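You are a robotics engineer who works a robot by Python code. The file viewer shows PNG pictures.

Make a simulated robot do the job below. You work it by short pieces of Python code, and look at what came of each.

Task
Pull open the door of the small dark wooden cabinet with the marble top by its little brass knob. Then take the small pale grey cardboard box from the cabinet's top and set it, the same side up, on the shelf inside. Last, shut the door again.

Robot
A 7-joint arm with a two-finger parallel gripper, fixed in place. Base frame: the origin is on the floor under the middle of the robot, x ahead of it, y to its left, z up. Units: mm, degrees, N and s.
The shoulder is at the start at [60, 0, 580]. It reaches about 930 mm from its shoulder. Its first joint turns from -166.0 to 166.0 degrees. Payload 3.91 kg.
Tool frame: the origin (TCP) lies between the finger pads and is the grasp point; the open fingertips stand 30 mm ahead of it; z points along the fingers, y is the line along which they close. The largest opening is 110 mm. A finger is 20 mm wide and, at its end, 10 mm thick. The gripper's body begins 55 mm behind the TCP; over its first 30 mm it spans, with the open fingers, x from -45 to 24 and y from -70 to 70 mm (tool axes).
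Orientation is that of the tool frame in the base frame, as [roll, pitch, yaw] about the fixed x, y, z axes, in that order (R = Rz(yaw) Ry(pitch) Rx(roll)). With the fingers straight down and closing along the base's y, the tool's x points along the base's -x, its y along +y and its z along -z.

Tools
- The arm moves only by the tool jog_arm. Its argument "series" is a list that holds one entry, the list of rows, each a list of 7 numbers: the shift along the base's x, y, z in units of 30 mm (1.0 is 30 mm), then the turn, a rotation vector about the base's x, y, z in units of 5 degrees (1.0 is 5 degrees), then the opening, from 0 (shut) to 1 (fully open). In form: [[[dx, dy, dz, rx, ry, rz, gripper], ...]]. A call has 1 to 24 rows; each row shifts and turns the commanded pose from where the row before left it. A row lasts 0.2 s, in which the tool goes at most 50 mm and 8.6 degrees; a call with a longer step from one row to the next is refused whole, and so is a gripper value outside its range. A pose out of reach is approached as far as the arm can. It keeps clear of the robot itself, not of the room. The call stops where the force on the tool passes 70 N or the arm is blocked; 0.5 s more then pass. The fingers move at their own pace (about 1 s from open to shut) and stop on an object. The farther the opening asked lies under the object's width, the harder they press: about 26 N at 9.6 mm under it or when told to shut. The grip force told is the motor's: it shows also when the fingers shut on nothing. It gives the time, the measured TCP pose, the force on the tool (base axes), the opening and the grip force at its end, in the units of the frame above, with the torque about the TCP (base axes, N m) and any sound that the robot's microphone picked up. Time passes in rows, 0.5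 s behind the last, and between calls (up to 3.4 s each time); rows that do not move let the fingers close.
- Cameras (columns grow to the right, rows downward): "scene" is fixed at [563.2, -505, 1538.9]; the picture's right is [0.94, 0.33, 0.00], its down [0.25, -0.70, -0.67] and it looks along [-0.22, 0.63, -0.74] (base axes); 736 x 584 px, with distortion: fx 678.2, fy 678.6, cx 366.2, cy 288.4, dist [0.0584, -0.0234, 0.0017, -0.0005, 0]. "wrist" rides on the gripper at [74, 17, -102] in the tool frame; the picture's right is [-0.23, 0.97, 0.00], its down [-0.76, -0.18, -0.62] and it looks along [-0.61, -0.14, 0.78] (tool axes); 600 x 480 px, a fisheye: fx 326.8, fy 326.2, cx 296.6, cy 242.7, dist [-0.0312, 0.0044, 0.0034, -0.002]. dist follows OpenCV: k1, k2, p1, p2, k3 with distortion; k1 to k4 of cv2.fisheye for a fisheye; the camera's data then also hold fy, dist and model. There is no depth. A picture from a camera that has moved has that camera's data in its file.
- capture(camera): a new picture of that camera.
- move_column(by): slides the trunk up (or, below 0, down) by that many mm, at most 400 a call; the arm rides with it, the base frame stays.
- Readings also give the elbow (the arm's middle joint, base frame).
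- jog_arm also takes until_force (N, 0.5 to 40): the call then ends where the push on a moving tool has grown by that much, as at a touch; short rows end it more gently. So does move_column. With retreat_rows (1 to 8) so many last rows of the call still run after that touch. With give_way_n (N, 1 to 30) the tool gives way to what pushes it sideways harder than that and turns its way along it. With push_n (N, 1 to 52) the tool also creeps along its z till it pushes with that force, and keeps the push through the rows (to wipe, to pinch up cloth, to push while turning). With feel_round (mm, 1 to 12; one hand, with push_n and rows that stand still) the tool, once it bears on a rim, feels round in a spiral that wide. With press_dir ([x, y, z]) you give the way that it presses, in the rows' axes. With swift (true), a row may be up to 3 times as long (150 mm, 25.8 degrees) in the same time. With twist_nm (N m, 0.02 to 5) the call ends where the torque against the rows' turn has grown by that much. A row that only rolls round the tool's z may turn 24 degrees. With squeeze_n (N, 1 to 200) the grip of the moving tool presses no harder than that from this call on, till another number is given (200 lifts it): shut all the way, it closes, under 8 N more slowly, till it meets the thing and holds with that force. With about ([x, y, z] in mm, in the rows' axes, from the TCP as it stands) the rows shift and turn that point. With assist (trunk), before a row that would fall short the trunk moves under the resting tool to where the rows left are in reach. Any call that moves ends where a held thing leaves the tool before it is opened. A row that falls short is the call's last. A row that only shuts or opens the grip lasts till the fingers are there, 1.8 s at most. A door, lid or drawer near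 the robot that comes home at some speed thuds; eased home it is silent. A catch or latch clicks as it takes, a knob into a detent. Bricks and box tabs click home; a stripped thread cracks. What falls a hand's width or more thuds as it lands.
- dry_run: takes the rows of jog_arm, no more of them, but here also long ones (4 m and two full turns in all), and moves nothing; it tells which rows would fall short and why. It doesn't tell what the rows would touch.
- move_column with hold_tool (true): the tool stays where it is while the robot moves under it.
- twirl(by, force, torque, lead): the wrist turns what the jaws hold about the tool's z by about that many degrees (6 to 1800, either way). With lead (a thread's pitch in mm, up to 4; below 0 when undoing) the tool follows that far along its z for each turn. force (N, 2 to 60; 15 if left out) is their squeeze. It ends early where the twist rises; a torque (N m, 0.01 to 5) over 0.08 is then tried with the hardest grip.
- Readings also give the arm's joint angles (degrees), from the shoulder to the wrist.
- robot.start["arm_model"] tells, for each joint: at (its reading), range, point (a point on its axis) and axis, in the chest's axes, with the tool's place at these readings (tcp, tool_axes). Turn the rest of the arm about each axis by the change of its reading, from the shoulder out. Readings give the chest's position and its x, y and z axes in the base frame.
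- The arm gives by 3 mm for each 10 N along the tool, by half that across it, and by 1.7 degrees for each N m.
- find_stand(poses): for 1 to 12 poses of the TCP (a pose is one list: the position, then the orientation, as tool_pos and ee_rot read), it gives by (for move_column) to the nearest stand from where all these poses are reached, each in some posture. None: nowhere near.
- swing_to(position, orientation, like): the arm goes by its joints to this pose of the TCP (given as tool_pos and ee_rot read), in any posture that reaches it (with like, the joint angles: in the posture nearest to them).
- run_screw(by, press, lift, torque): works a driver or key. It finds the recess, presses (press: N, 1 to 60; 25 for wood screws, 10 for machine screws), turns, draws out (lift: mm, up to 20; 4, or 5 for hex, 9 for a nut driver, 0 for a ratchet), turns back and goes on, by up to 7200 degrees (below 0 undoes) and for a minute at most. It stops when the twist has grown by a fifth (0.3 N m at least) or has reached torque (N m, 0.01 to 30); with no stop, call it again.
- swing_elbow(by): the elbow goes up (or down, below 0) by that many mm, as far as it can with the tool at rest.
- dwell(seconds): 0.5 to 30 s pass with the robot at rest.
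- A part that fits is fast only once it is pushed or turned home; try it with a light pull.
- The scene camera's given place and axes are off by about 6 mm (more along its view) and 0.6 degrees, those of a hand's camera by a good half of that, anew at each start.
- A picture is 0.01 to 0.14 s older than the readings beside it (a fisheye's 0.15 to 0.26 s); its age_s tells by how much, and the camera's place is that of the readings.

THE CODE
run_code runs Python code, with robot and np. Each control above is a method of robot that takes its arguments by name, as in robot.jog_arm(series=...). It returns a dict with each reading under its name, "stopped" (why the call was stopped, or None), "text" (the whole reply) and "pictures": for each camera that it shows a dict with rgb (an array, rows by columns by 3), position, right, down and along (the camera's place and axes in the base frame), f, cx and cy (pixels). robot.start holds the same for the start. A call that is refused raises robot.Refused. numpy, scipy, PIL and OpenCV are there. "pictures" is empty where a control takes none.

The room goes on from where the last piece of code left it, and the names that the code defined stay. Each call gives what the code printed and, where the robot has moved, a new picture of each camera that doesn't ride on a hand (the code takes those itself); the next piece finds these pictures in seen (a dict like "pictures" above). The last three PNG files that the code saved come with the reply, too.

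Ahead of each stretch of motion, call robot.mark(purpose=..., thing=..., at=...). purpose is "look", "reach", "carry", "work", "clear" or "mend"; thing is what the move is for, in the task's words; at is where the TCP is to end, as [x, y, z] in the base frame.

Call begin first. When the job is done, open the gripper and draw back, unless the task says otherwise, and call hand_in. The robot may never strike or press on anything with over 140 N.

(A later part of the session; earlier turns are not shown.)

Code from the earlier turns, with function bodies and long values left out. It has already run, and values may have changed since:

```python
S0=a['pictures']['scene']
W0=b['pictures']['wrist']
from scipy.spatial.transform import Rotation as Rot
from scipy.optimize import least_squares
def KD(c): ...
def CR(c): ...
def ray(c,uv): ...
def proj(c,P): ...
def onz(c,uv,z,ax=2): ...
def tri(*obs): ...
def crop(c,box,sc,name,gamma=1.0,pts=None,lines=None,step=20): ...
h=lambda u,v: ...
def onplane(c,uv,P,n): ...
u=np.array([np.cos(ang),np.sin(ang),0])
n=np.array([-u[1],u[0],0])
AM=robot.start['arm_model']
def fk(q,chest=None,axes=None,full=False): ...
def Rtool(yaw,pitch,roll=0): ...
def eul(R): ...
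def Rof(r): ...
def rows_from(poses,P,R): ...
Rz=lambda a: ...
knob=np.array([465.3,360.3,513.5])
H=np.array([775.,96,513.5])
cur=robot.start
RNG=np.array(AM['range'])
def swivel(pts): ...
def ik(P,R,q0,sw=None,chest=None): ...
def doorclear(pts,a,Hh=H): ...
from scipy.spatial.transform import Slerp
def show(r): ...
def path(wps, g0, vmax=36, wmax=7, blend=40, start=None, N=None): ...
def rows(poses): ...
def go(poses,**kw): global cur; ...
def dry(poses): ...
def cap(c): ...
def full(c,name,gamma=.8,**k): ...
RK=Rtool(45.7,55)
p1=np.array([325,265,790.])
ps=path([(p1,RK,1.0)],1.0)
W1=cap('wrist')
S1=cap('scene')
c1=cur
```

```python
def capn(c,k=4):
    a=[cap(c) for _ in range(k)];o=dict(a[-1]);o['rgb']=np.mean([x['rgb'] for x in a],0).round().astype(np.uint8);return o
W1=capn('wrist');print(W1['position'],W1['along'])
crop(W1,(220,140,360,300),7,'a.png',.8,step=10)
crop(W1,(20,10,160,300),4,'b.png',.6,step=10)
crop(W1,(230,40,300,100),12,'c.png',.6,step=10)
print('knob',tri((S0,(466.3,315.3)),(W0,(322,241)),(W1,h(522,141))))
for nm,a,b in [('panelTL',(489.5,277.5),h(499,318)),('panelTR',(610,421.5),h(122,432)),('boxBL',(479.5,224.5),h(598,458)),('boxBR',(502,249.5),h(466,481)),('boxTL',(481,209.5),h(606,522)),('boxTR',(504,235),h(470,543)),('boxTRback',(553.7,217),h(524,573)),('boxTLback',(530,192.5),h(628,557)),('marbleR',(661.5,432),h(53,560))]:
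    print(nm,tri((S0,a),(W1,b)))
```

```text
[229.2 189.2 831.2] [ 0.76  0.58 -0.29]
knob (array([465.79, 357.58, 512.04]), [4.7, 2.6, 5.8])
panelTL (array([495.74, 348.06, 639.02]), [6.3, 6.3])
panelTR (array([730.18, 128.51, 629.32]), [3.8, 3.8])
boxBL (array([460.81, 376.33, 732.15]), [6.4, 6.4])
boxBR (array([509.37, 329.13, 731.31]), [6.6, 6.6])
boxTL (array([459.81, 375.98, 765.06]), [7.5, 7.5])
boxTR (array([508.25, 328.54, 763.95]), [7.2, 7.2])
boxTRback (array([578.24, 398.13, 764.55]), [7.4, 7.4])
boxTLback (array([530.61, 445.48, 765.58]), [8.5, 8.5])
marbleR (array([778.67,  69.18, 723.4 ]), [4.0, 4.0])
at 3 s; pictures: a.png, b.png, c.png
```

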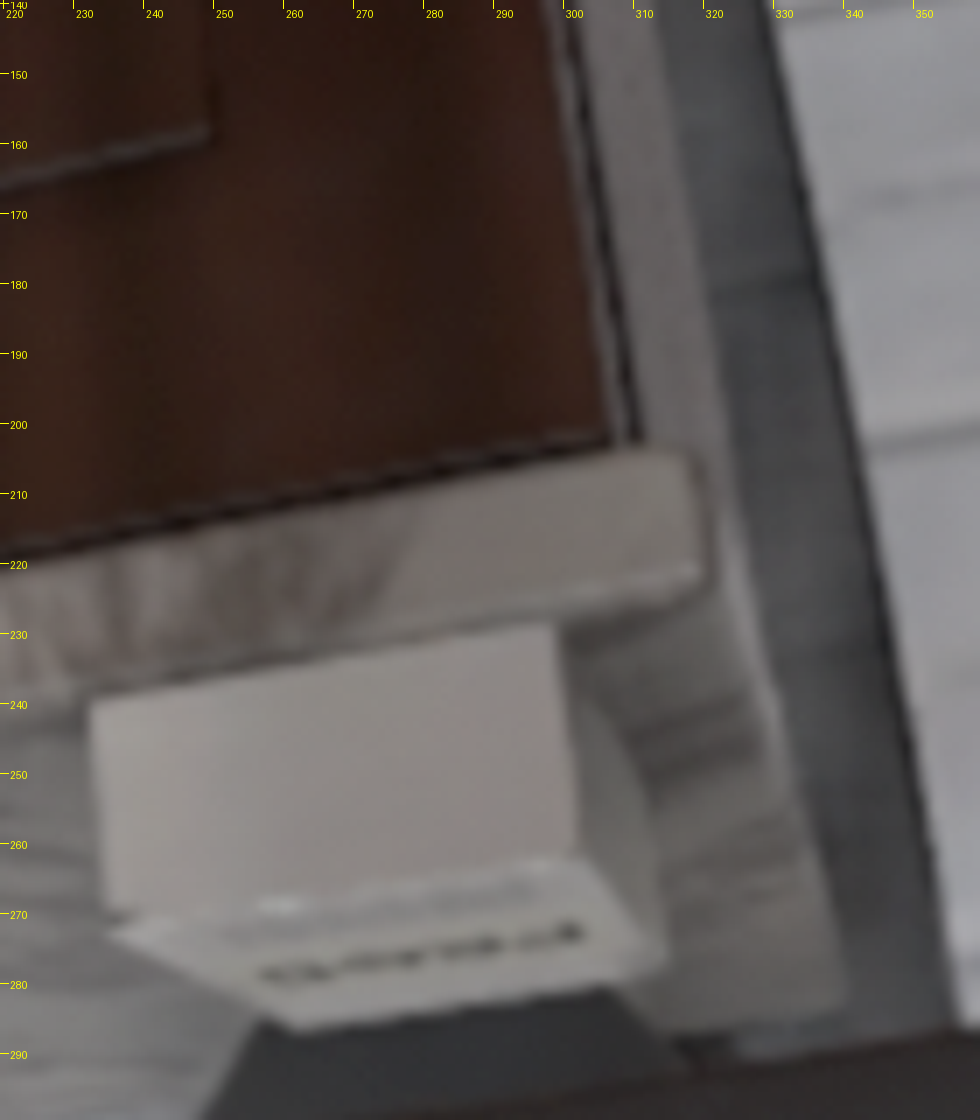

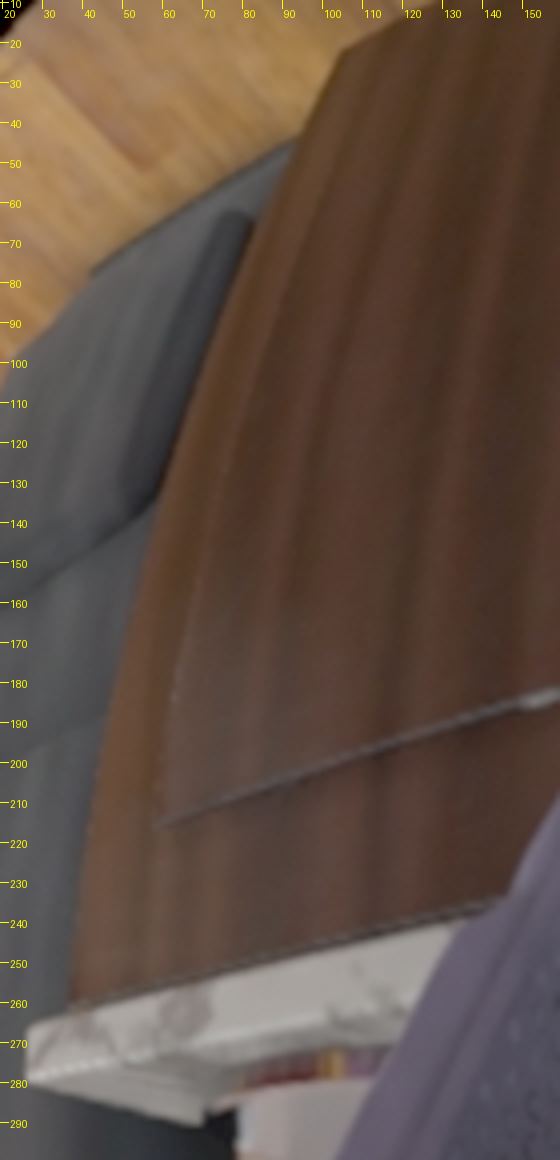

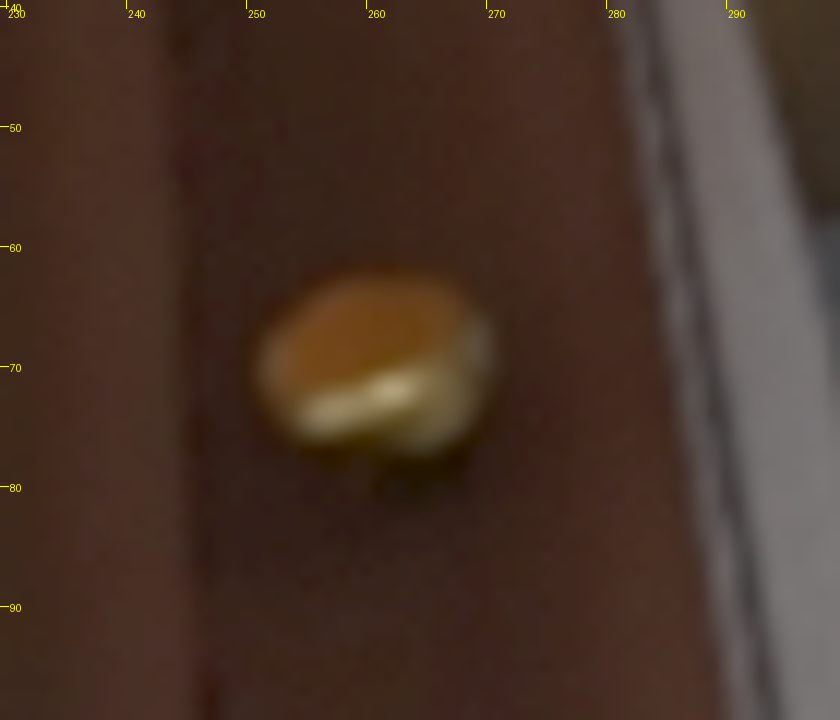

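```python
print('grey seat',[onz(W1,p,z).round() for p in [(93,43),(42,78),(20,100)] for z in (0,80)])
print(tri((W0,(322,241)),(W1,(260.7,69.3))))
knob=np.array([464.5,355.5,511])
p2=knob-RK[:,2]*80-n*10
ps=path([(p2,RK,0.55)],1.0);dry(ps);go(ps)
W2=capn('wrist');S2=capn('scene');c2=cur
full(W2,'w2.png',.7)
crop(S2,(380,230,520,370),7,'a.png',.7,step=10)
crop(S1,(340,180,440,280),8,'b.png',.7,step=10,pts=proj(S1,[np.array(c1['tool_pos'])+Rof(c1)@np.array([x,y,30]) for x in (-10,10) for y in (-65,-55,55,65)]))
```

```text
grey seat [array([900.,  58.,   0.]), array([835.,  71.,  80.]), array([1078., -112.,    0.]), array([997., -83.,  80.]), array([1203., -209.,    0.]), array([1109., -171.,   80.])]
(array([475.63, 358.17, 496.61]), [0.0, 0.0])
9 every row is in reach
{'stopped': None, 'clock': 5.8, 'tool_pos': [430.1, 316.3, 577.3], 'ee_rot': [-179.8, 34.7, -134.2], 'ft_force': [0.8, 0.2, 0.3], 'moment': [0.0, 0.03, 0.02], 'width': 60.2, 'grasp_force': 0.0, 'joint angles': [-38.2, 7.1, 0.9, 124.4, 14.6, 14.2, -19.8], 'elbow': [123.0, 50.4, 945.5]}
{"joints allow a turn about the tool's z of": [240.0, -230.0], 'chest position': [-0.7, 1.5, 579.3]}
at 6 s; pictures: scene, w2.png, a.png, b.png
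```

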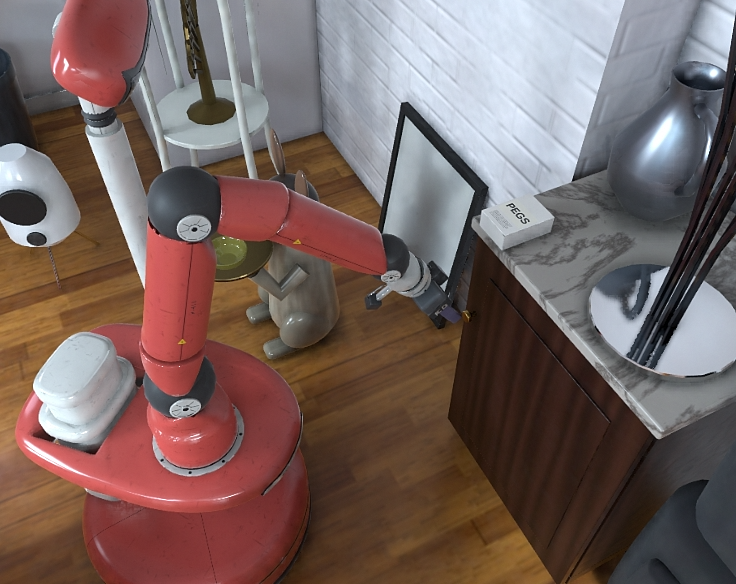

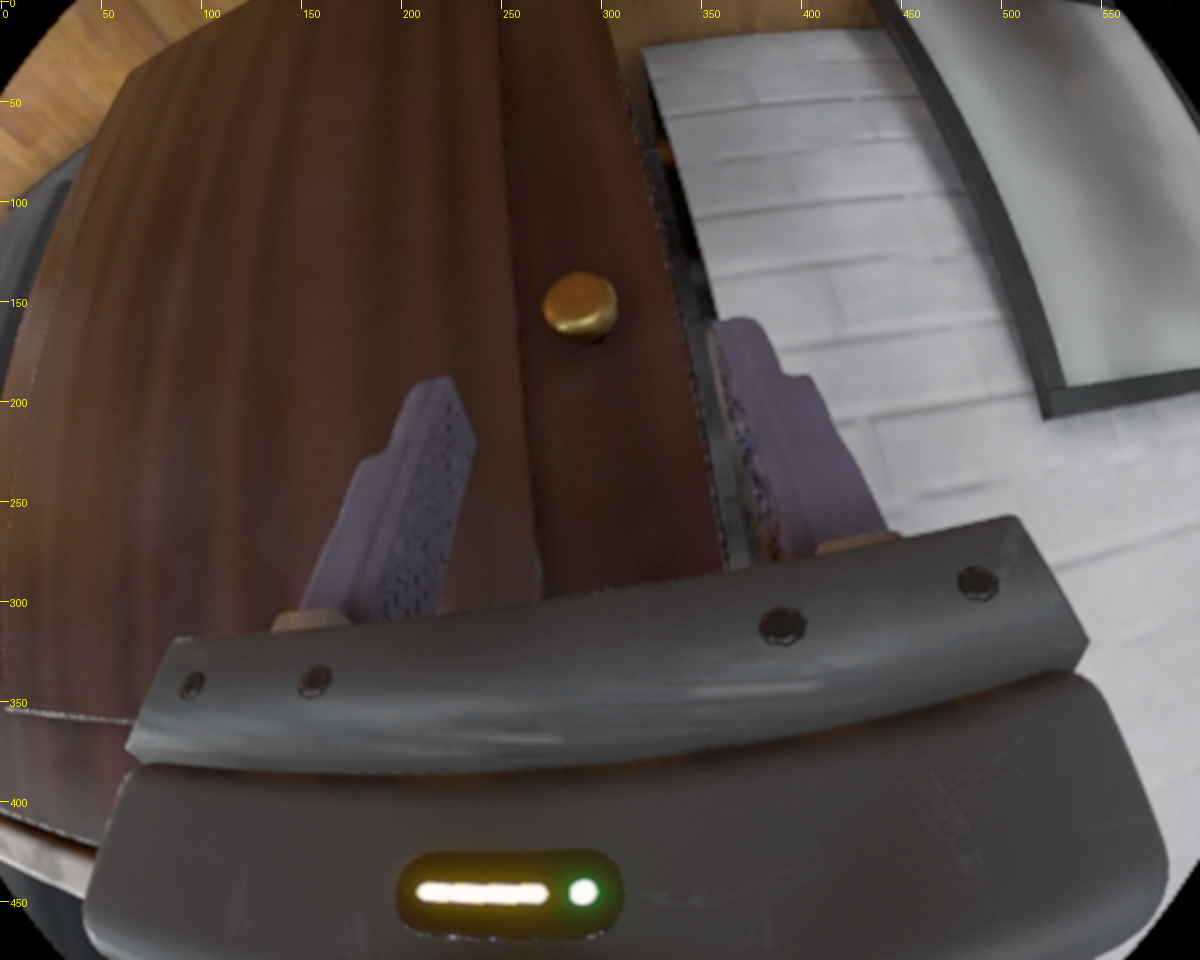

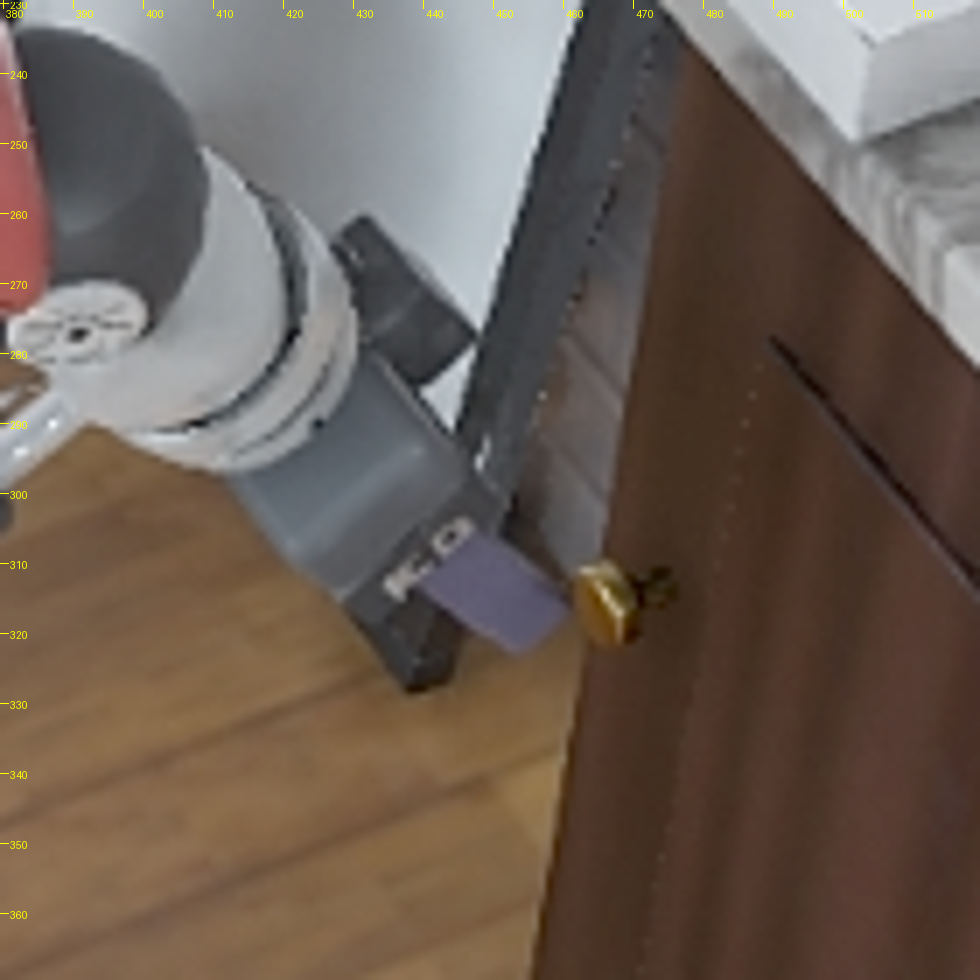

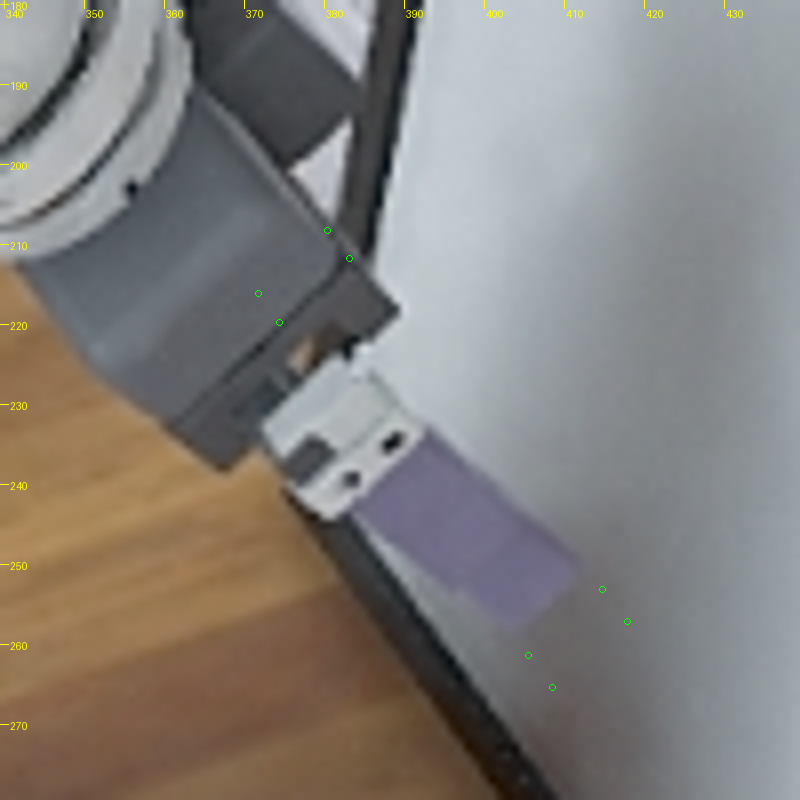

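```python
def tips(c,w): return [np.array(c['tool_pos'])+Rof(c)@np.array([x,y,30]) for x in (-10,10) for y in (-w/2-10,-w/2,w/2,w/2+10)]
crop(W2,(180,110,420,250),5,'a.png',.6,step=10,pts=proj(W2,tips(c2,60.2)))
crop(W2,(0,0,140,480),3,'b.png',.5,step=10)
crop(W2,(300,0,600,240),4,'c.png',.8,step=10)
print(tri((W1,(260.7,69.3)),(W2,h(580,304))),tri((W0,(322,241)),(W1,(260.7,69.3)),(W2,h(580,304))))
```

```text
(array([471.76, 354.79, 502.58]), [0.6, 0.6]) (array([475.11, 357.75, 498.43]), [0.9, 0.7, 1.4])
at 6 s; pictures: a.png, b.png, c.png
```

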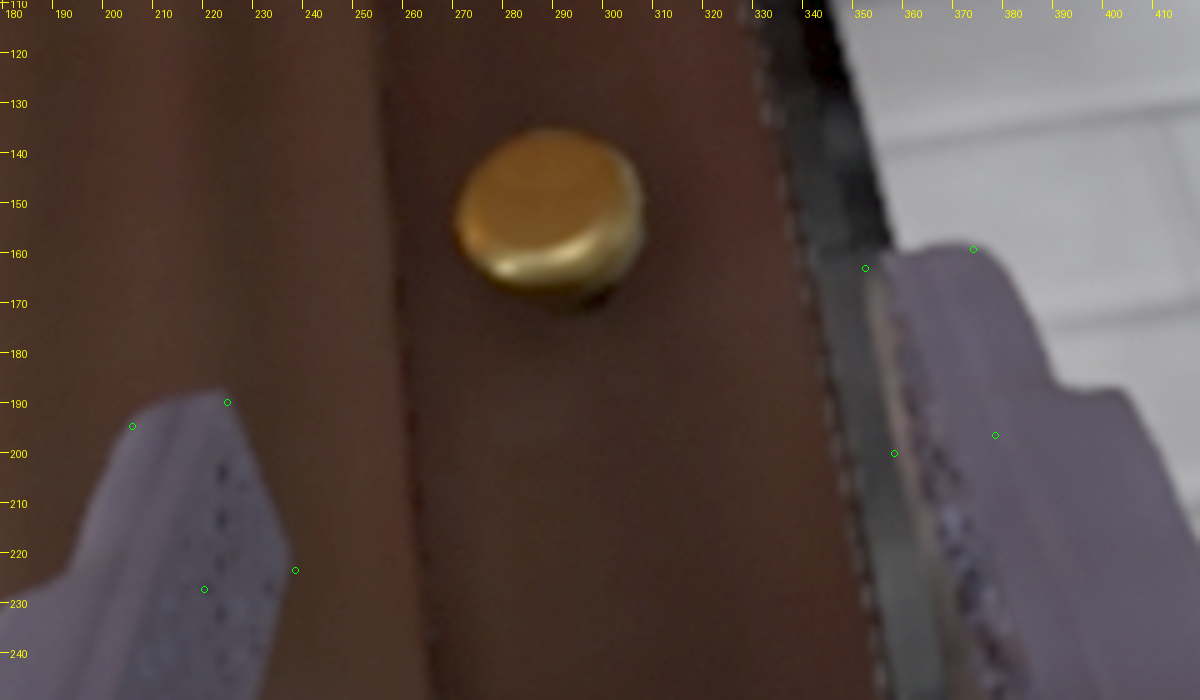

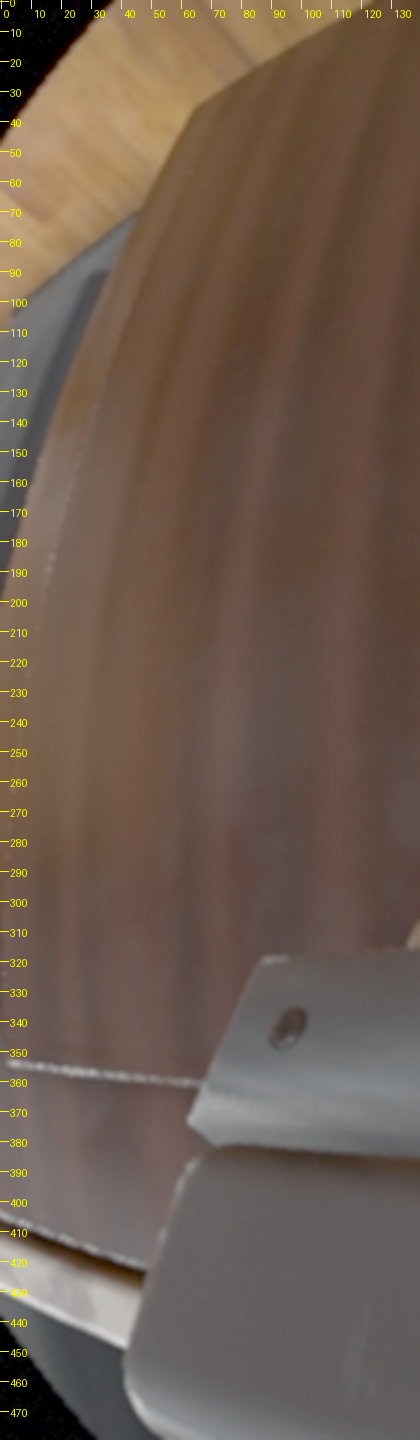

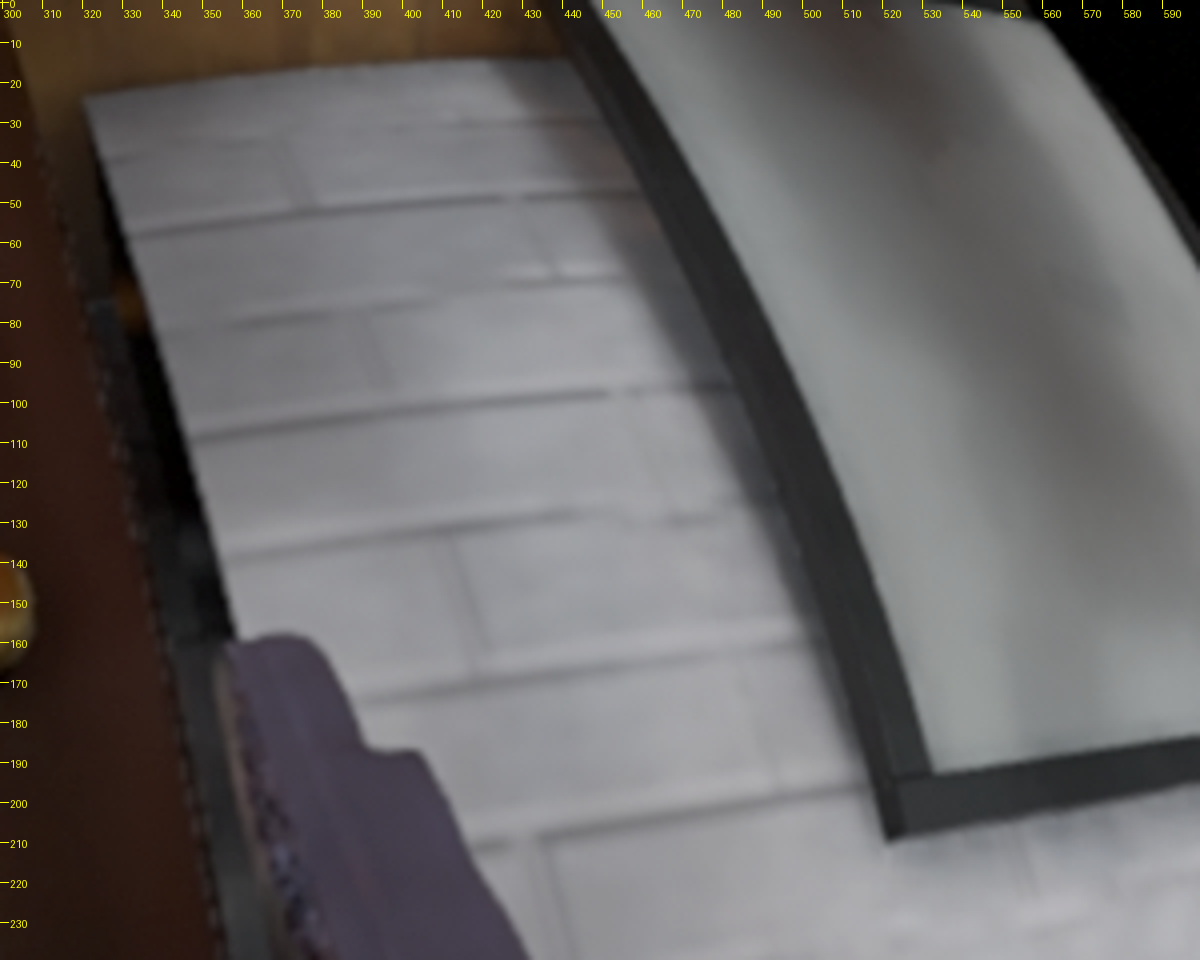

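```python
crop(W1,(290,0,600,200),4,'a.png',.8,step=10)
crop(W0,(370,0,600,210),5,'b.png',.8,step=10)
crop(S0,(250,50,510,220),5,'c.png',.8,step=10,pts=proj(S0,tips(robot.start,110)))
```

```text
at 6 s; pictures: a.png, b.png, c.png
```

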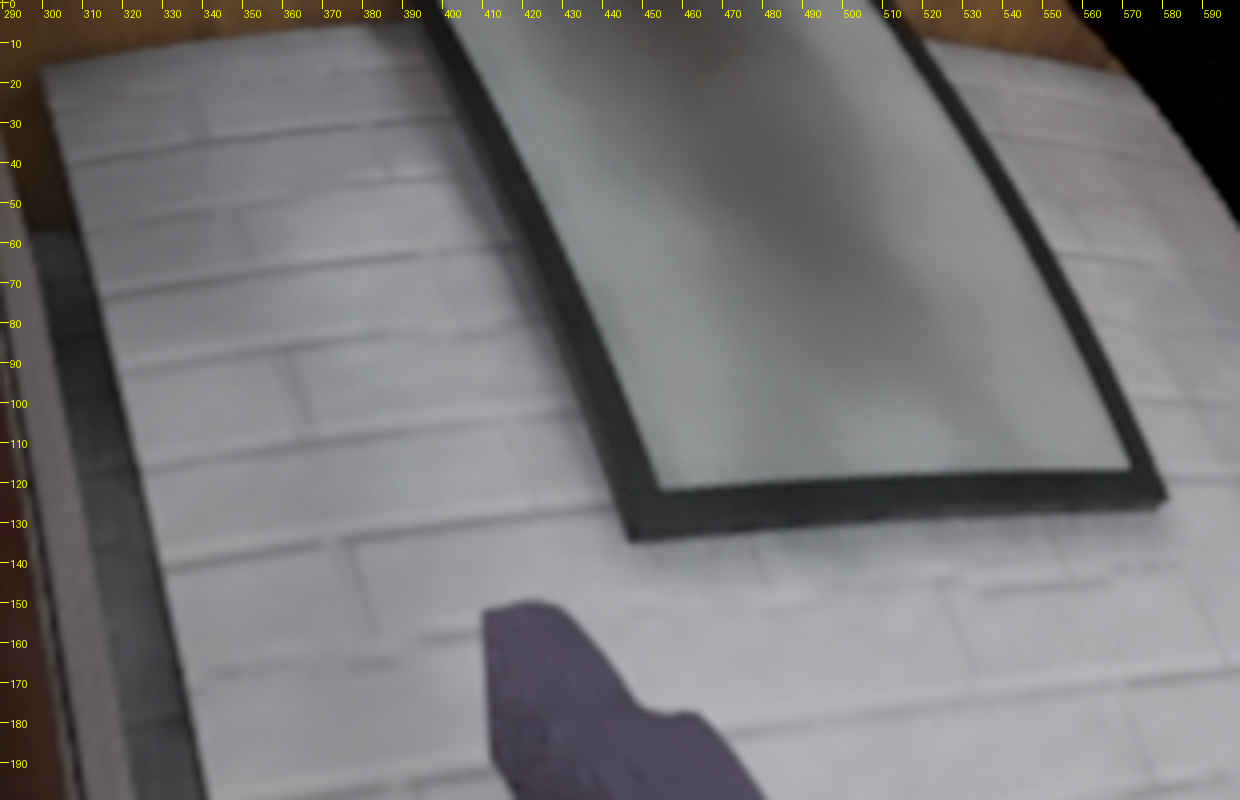

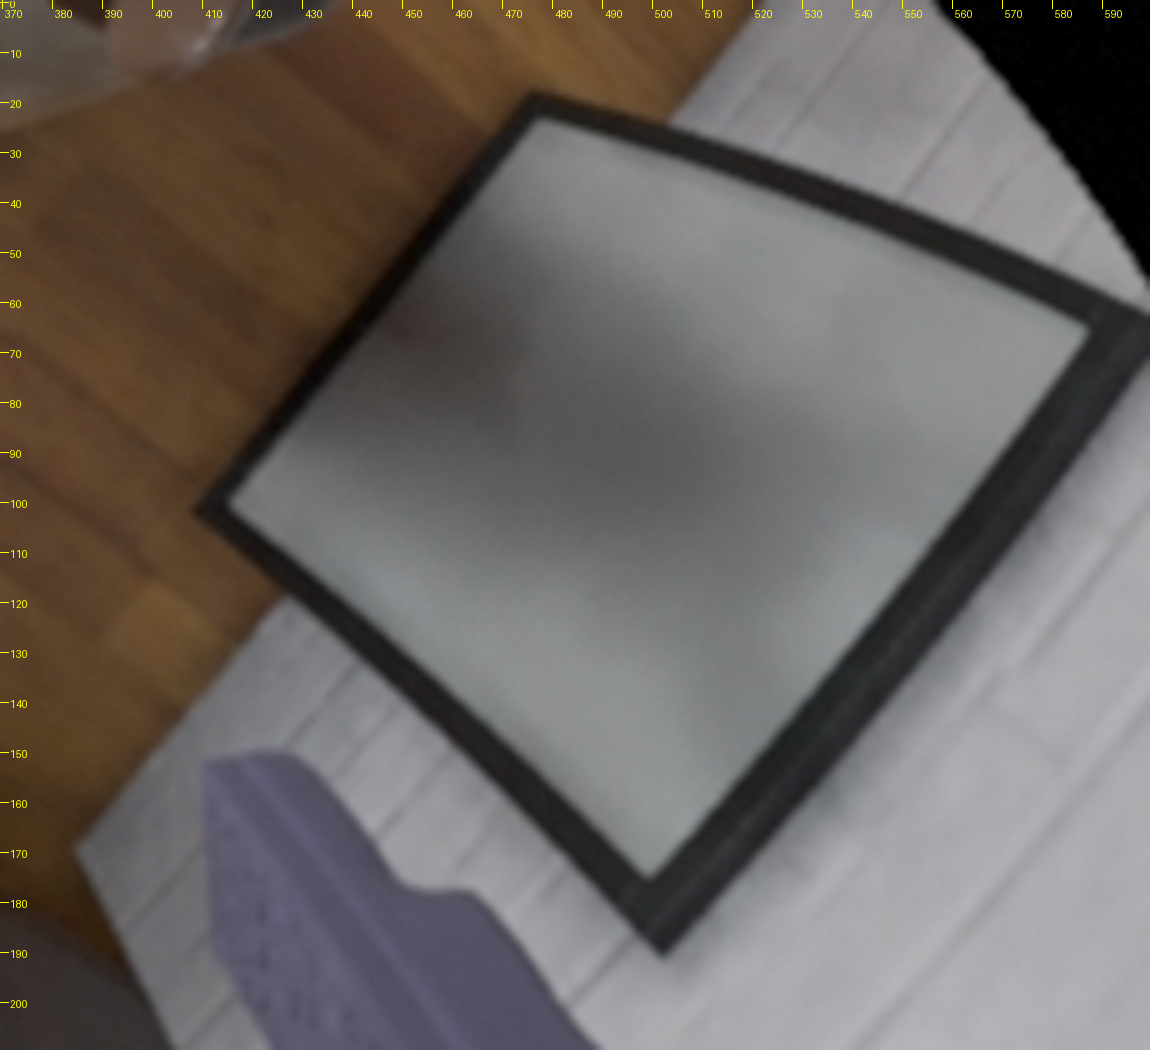

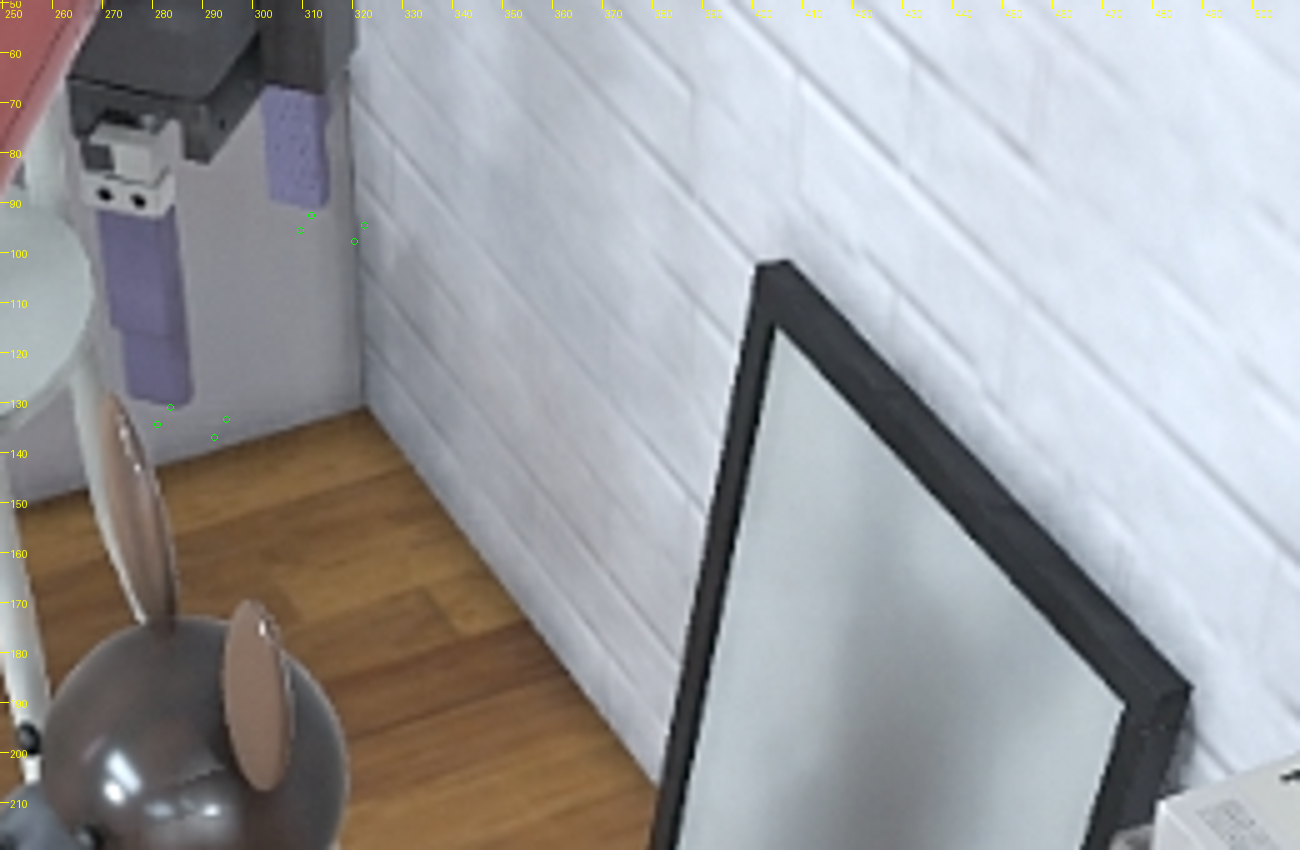

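```python
def corr(c,x):
    o=dict(c);R=CR(c);o['position']=np.array(c['position'],float)+R@x[:3]
    R2=R@Rot.from_rotvec(x[3:6],degrees=True).as_matrix();o['right'],o['down'],o['along']=R2.T;return o
cams=dict(S=S0,W0=W0,W1=W1,W2=W2)
obs={
'knob':dict(S=(466.3,315.6),W0=(322,241),W1=(260.7,69.6),W2=(289.5,152.0)),
'knobbase':dict(S=(473.3,313.5)),
'wallc':dict(W0=(384.3,169.3),W1=(300,16),W2=(320,23.3)),
'mTR':dict(S=(474.6,190.6),W0=(499.2,175.6),W1=(454.5,122.2),W2=(532.6,192.8)),
'mTL':dict(S=(404.6,114.6),W0=(588,65),W1=(572.6,116.8)),
'mTRo':dict(S=(487.8,186.8),W0=(502.2,191.2),W1=(446.8,135.3),W2=(521.2,210)),
'mBR':dict(S=(436.6,316.8),W0=(414.6,100.2)),
'dBL':dict(S=(448.3,417.2),W0=(323.3,151.5)),
'dBR':dict(W0=(257.3,242.5),W1=(104.5,22.3),W2=(64.5,35.5)),
'dTL':dict(W1=(306.3,200.3)),
'dTR':dict(W1=(36.8,261.5)),
'pTL':dict(S=(489.5,277.5),W1=(249.3,158.5)),
'pTR':dict(S=(610,421.5),W1=(59,216),W2=(2,353.5)),
'bBL':dict(S=(479.5,224.3),W1=(298.8,228.3)),
'bBR':dict(S=(502.2,249.7),W1=(232.2,240)),
'bTL':dict(S=(481,209.5),W1=(302.5,261.5)),
'bTR':dict(S=(504,235),W1=(234.7,271.5)),
'bTRb':dict(S=(553.9,217),W1=(262,287)),
'bTLb':dict(S=(530.5,192.5),W1=(315.3,277.7)),
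}
tipobs=[(robot.start,[0,55,30],(309.4,90.6)),(robot.start,[0,-64,29],(281.3,130)),(c1,[0,-64,29],(407.8,254.6)),(c2,[0,-39,29],(457.2,319.8))]
wtip=[([10,-30.1,30],(224.5,187.3)),([-10,-30.1,30],(237.8,220.5)),([10,30.1,30],(353,160.5)),([10,55,30],(410,152)),([-10,55,30],(412.3,189.5))]
free=['knob','mTR','mTL','mTRo','mBR']
def model(x):
    P={k:x[12+3*i:15+3*i] for i,k in enumerate(free)};j=12+3*len(free)
    wx,wy,dx,dy,da,dw,z0,z1,pm,pz,pd,kd,bx,by,bz,ba,bw,bl,bh=x[j:j+19]
    U=np.array([np.cos(np.radians(da)),np.sin(np.radians(da)),0]);N=np.array([-U[1],U[0],0]);Z=np.array([0,0,1.]);O=np.array([dx,dy,0])
    P.update(wallc=np.array([wx,wy,0]),dBL=O+Z*z0,dBR=O+U*dw+Z*z0,dTL=O+Z*z1,dTR=O+U*dw+Z*z1,pTL=O+U*pm+Z*pz+N*pd,pTR=O+U*(dw-pm)+Z*pz+N*pd,knobbase=P['knob']+N*kd)
    U=np.array([np.cos(np.radians(ba)),np.sin(np.radians(ba)),0]);N=np.array([-U[1],U[0],0]);O=np.array([bx,by,bz])
    P.update(bBL=O,bBR=O+U*bw,bTL=O+Z*bh,bTR=O+U*bw+Z*bh,bTRb=O+U*bw+N*bl+Z*bh,bTLb=O+N*bl+Z*bh)
    return P,j+19
def res(x):
    P,j=model(x);C={}
    for i,(k,c) in enumerate(cams.items()):
        C[k]=corr(c,x[:6]) if k=='S' else corr(c,x[6:12]+x[j+6*(i-1):j+6*i])
    e=[x[:6]/[5,5,9,.5,.5,.5],x[6:12]/[3,3,4,.35,.35,.35],x[j:]/np.tile([.7,.7,.7,.12,.12,.12],len(cams)-1)]
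    for k,o in obs.items():
        for cn,uv in o.items(): e.append((proj(C[cn],P[k])[0]-uv)/.6)
    for c,p,uv in tipobs: e.append((proj(C['S'],np.array(c['tool_pos'])+Rof(c)@np.array(p))[0]-uv)/.8)
    cw=corr(W2,x[6:12])
    for p,uv in wtip: e.append((proj(cw,np.array(c2['tool_pos'])+Rof(c2)@np.array(p))[0]-uv)/1.2)
    return np.concatenate(e)
x0=np.r_[np.zeros(12),np.concatenate([tri(*[(cams[c],uv) for c,uv in obs[k].items()])[0] for k in free]),600,592,465,395,-44,435,75,690,50,630,0,22,465,385,722,-44,69,100,33,np.zeros(18)]
sol=least_squares(res,x0,loss='soft_l1');X=sol.x;PM,j=model(X);sd=np.sqrt(np.diag(np.linalg.inv(sol.jac.T@sol.jac)))
print('rms',np.sqrt(np.mean(sol.fun**2)),np.abs(sol.fun).max());print(X[:6],X[6:12]);print('knob',PM['knob'],sd[12:15])
for nm,v,s_ in zip('wx,wy,dx,dy,da,dw,z0,z1,pm,pz,pd,kd,bx,by,bz,ba,bw,bl,bh'.split(','),X[j-19:j],sd[j-19:j]):print(nm,round(v,1),round(s_,1),end='; ')
da=X[j-15];u=np.array([np.cos(np.radians(da)),np.sin(np.radians(da)),0]);n=np.array([-u[1],u[0],0]);O=np.r_[X[j-17:j-15],0];Z=np.array([0,0,1.])
loc=lambda p:np.array([(np.array(p)-O)@u,(np.array(p)-O)@n,p[2]]);wld=lambda a,b,z:O+u*a+n*b+Z*z
print('\nknob local',loc(PM['knob']),'box',loc(PM['bBL']))
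cS=lambda c:corr(c,X[:6]);cW=lambda c:corr(c,X[6:12])
print('knob dia',np.linalg.norm(onplane(cW(W2),(270.8,154),PM['knob'],n)-onplane(cW(W2),(308.3,150),PM['knob'],n)))
```

```text
rms 0.6098529978971527 2.229339988081591
[ 3.36  1.4  -3.81 -0.46  0.23  0.4 ] [-0.7   0.5   2.4  -0.18  0.22 -0.37]
knob [478.2  359.08 499.88] [1.49 1.34 1.44]
wx 605.0 2.4; wy 594.2 2.2; dx 471.6 1.8; dy 395.0 1.8; da -44.5 0.2; dw 440.5 2.3; z0 55.0 3.8; z1 691.9 1.3; pm 56.4 1.0; pz 628.1 1.3; pd -5.2 1.6; kd 14.9 1.8; bx 470.2 1.1; by 378.8 1.3; bz 725.4 1.0; ba -44.7 0.4; bw 69.5 0.6; bl 100.2 1.3; bh 33.8 0.6; 
knob local [ 29.9  -20.94 499.88] box [ 10.31 -12.51 725.43]
knob dia 25.285276277676765
at 6 s; pictures: none, as the robot has not moved
```

```python
knob=PM['knob'].copy();YAW=da+90;RK=Rtool(YAW,55)
G=knob-RK@np.array([-1.5,0,20.])
robot.mark(purpose='reach',thing='little brass knob',at=[float(x) for x in G])
ps=path([(G,RK,0.40)],0.55,vmax=14);go(ps,until_force=8);print(G)
W3=capn('wrist');S3=capn('scene');c3=cur
crop(cW(W3),(200,130,400,300),6,'a.png',.6,step=10,pts=proj(cW(W3),tips(c3,cur['width'])+[knob]))
crop(cS(S3),(420,270,520,360),10,'b.png',.6,step=10)
```

```text
{'stopped': None, 'clock': 9.8, 'tool_pos': [467.3, 351.8, 516.6], 'ee_rot': [179.8, 34.9, -134.4], 'ft_force': [0.5, 0.3, 0.3], 'moment': [0.01, -0.05, -0.02], 'width': 44.1, 'grasp_force': 0.0, 'joint angles': [-35.0, 19.8, 5.1, 118.9, 17.2, 6.9, -22.8], 'elbow': [190.4, 97.3, 920.3]}
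{"joints allow a turn about the tool's z of": [250.0, -230.0], 'chest position': [-0.4, 1.7, 579.3]}
[469.29 350.03 515.4 ]
at 10 s; pictures: scene, a.png, b.png
```

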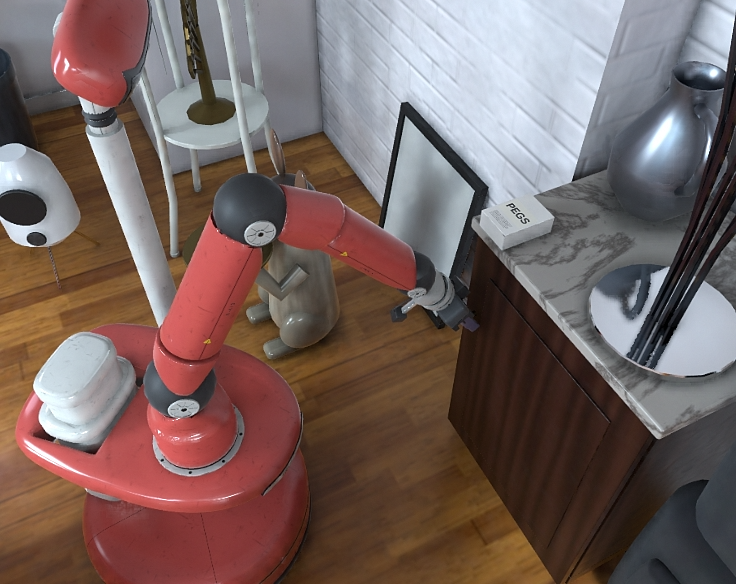

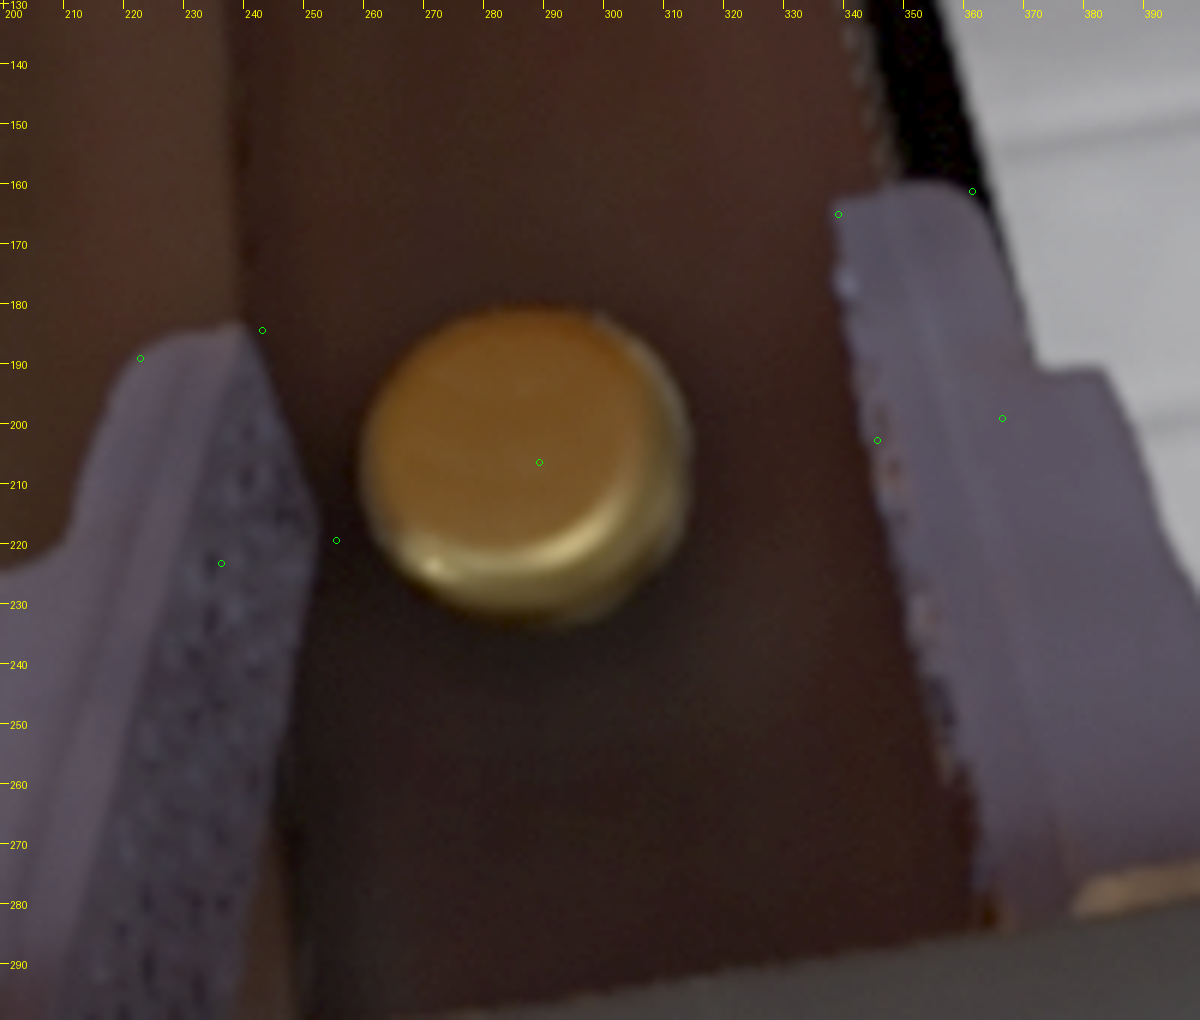

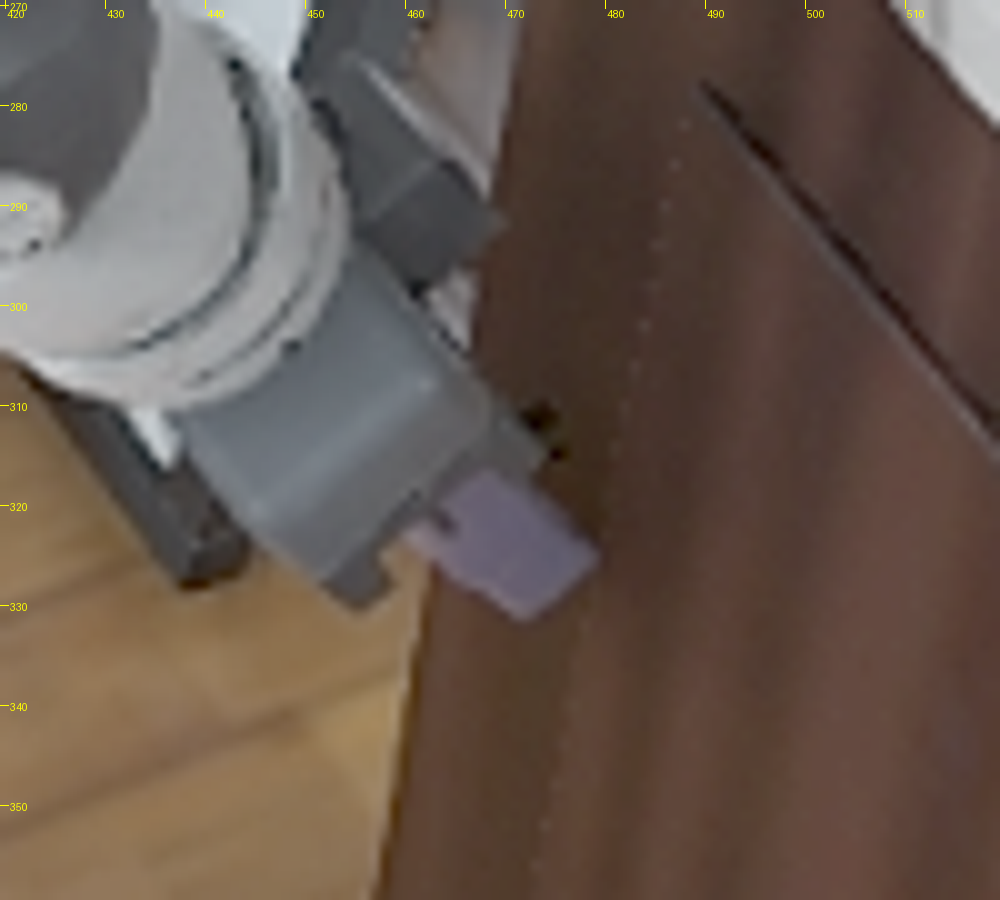

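```python
k3,e=tri((cW(W1),(260.7,69.6)),(cW(W2),(289.5,152)),(cW(W3),(287.2,207.2)),(cS(S0),(466.3,315.6)));print(k3,e,Rof(cur).T@(k3-cur['tool_pos']))
robot.mark(purpose='reach',thing='little brass knob',at=[float(x) for x in G])
Rc=Rof(cur);Gt=np.array(cur['tool_pos'])+Rc@np.array([0,-2.8,1.5])
go([(Gt,Rc,.3),(Gt,Rc,0.)])
W4=capn('wrist');c4=cur
crop(cW(W4),(200,130,400,300),5,'a.png',.6,step=10,pts=proj(cW(W4),tips(c4,cur['width'])+[knob]))
```

```text
[477.57 357.92 500.71] [0.5, 0.1, 0.5, 0.2] [-0.39 -3.12 19.63]
{'stopped': None, 'clock': 10.7, 'tool_pos': [469.4, 349.1, 514.4], 'ee_rot': [-180.0, 35.0, -134.5], 'ft_force': [1.4, -1.2, 0.2], 'moment': [-0.01, 0.01, 0.0], 'width': 23.4, 'grasp_force': 26.0, 'joint angles': [-34.6, 19.8, 5.2, 119.0, 17.2, 6.6, -23.1], 'elbow': [189.6, 93.1, 918.2]}
{"joints allow a turn about the tool's z of": [250.0, -230.0], 'chest position': [-0.3, 1.7, 579.3]}
at 11 s; pictures: scene, a.png
```

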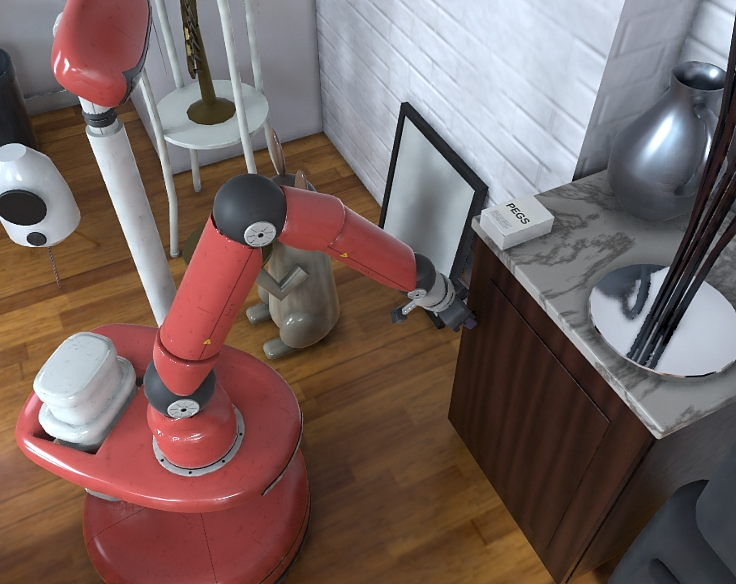

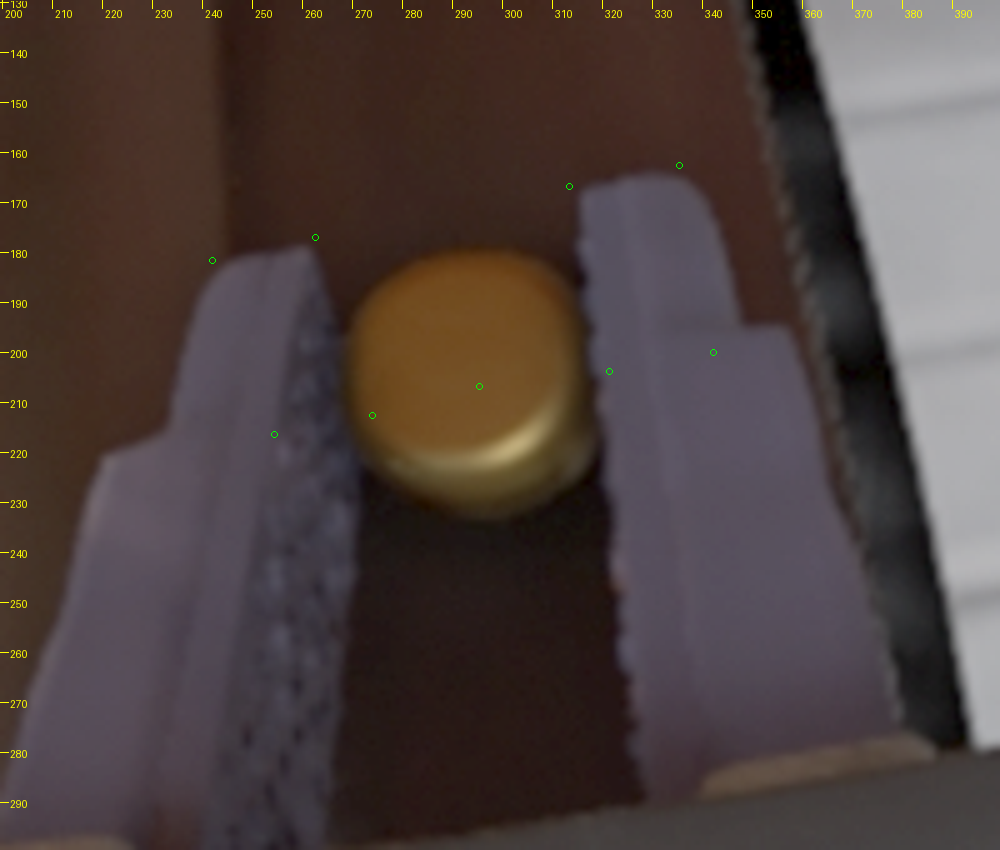

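```python
G0=np.array(cur['tool_pos']);RG0=Rof(cur);H=wld(437,5,G0[2])
def arc(a0,a1,N,g=0.,up=3.,down=3.):
    i=np.arange(N);w=np.minimum(1,np.minimum((i+1)/up,(N-i)/down));A=a0+(a1-a0)*np.cumsum(w)/w.sum()
    return [(H+Rz(a)@(G0-H),Rz(a)@RG0,g) for a in A]
dry(arc(0,84,24))
robot.mark(purpose='work',thing='door of the cabinet, by its brass knob',at=[float(x) for x in H+Rz(82)@(G0-H)])
go(arc(0,24,13,up=6))
c5=cur;print('force tool',Rof(cur).T@cur['ft_force'])
W5=capn('wrist');S5=capn('scene');full(W5,'w.png',.6)
```

```text
24 every row is in reach
{'stopped': None, 'clock': 13.7, 'tool_pos': [386.5, 198.4, 515.2], 'ee_rot': [179.6, 35.2, -110.0], 'ft_force': [-10.2, 2.7, 4.0], 'moment': [0.12, 0.15, 0.13], 'width': 23.4, 'grasp_force': 26.0, 'joint angles': [54.0, 22.8, 79.7, 140.1, 19.2, 12.5, -68.0], 'elbow': [176.7, -99.5, 923.5]}
{"joints allow a turn about the tool's z of": [280.0, -190.0], 'chest position': [0.2, -1.0, 580.2]}
force tool [-1.53 10.53 -3.74]
at 14 s; pictures: scene, w.png
```

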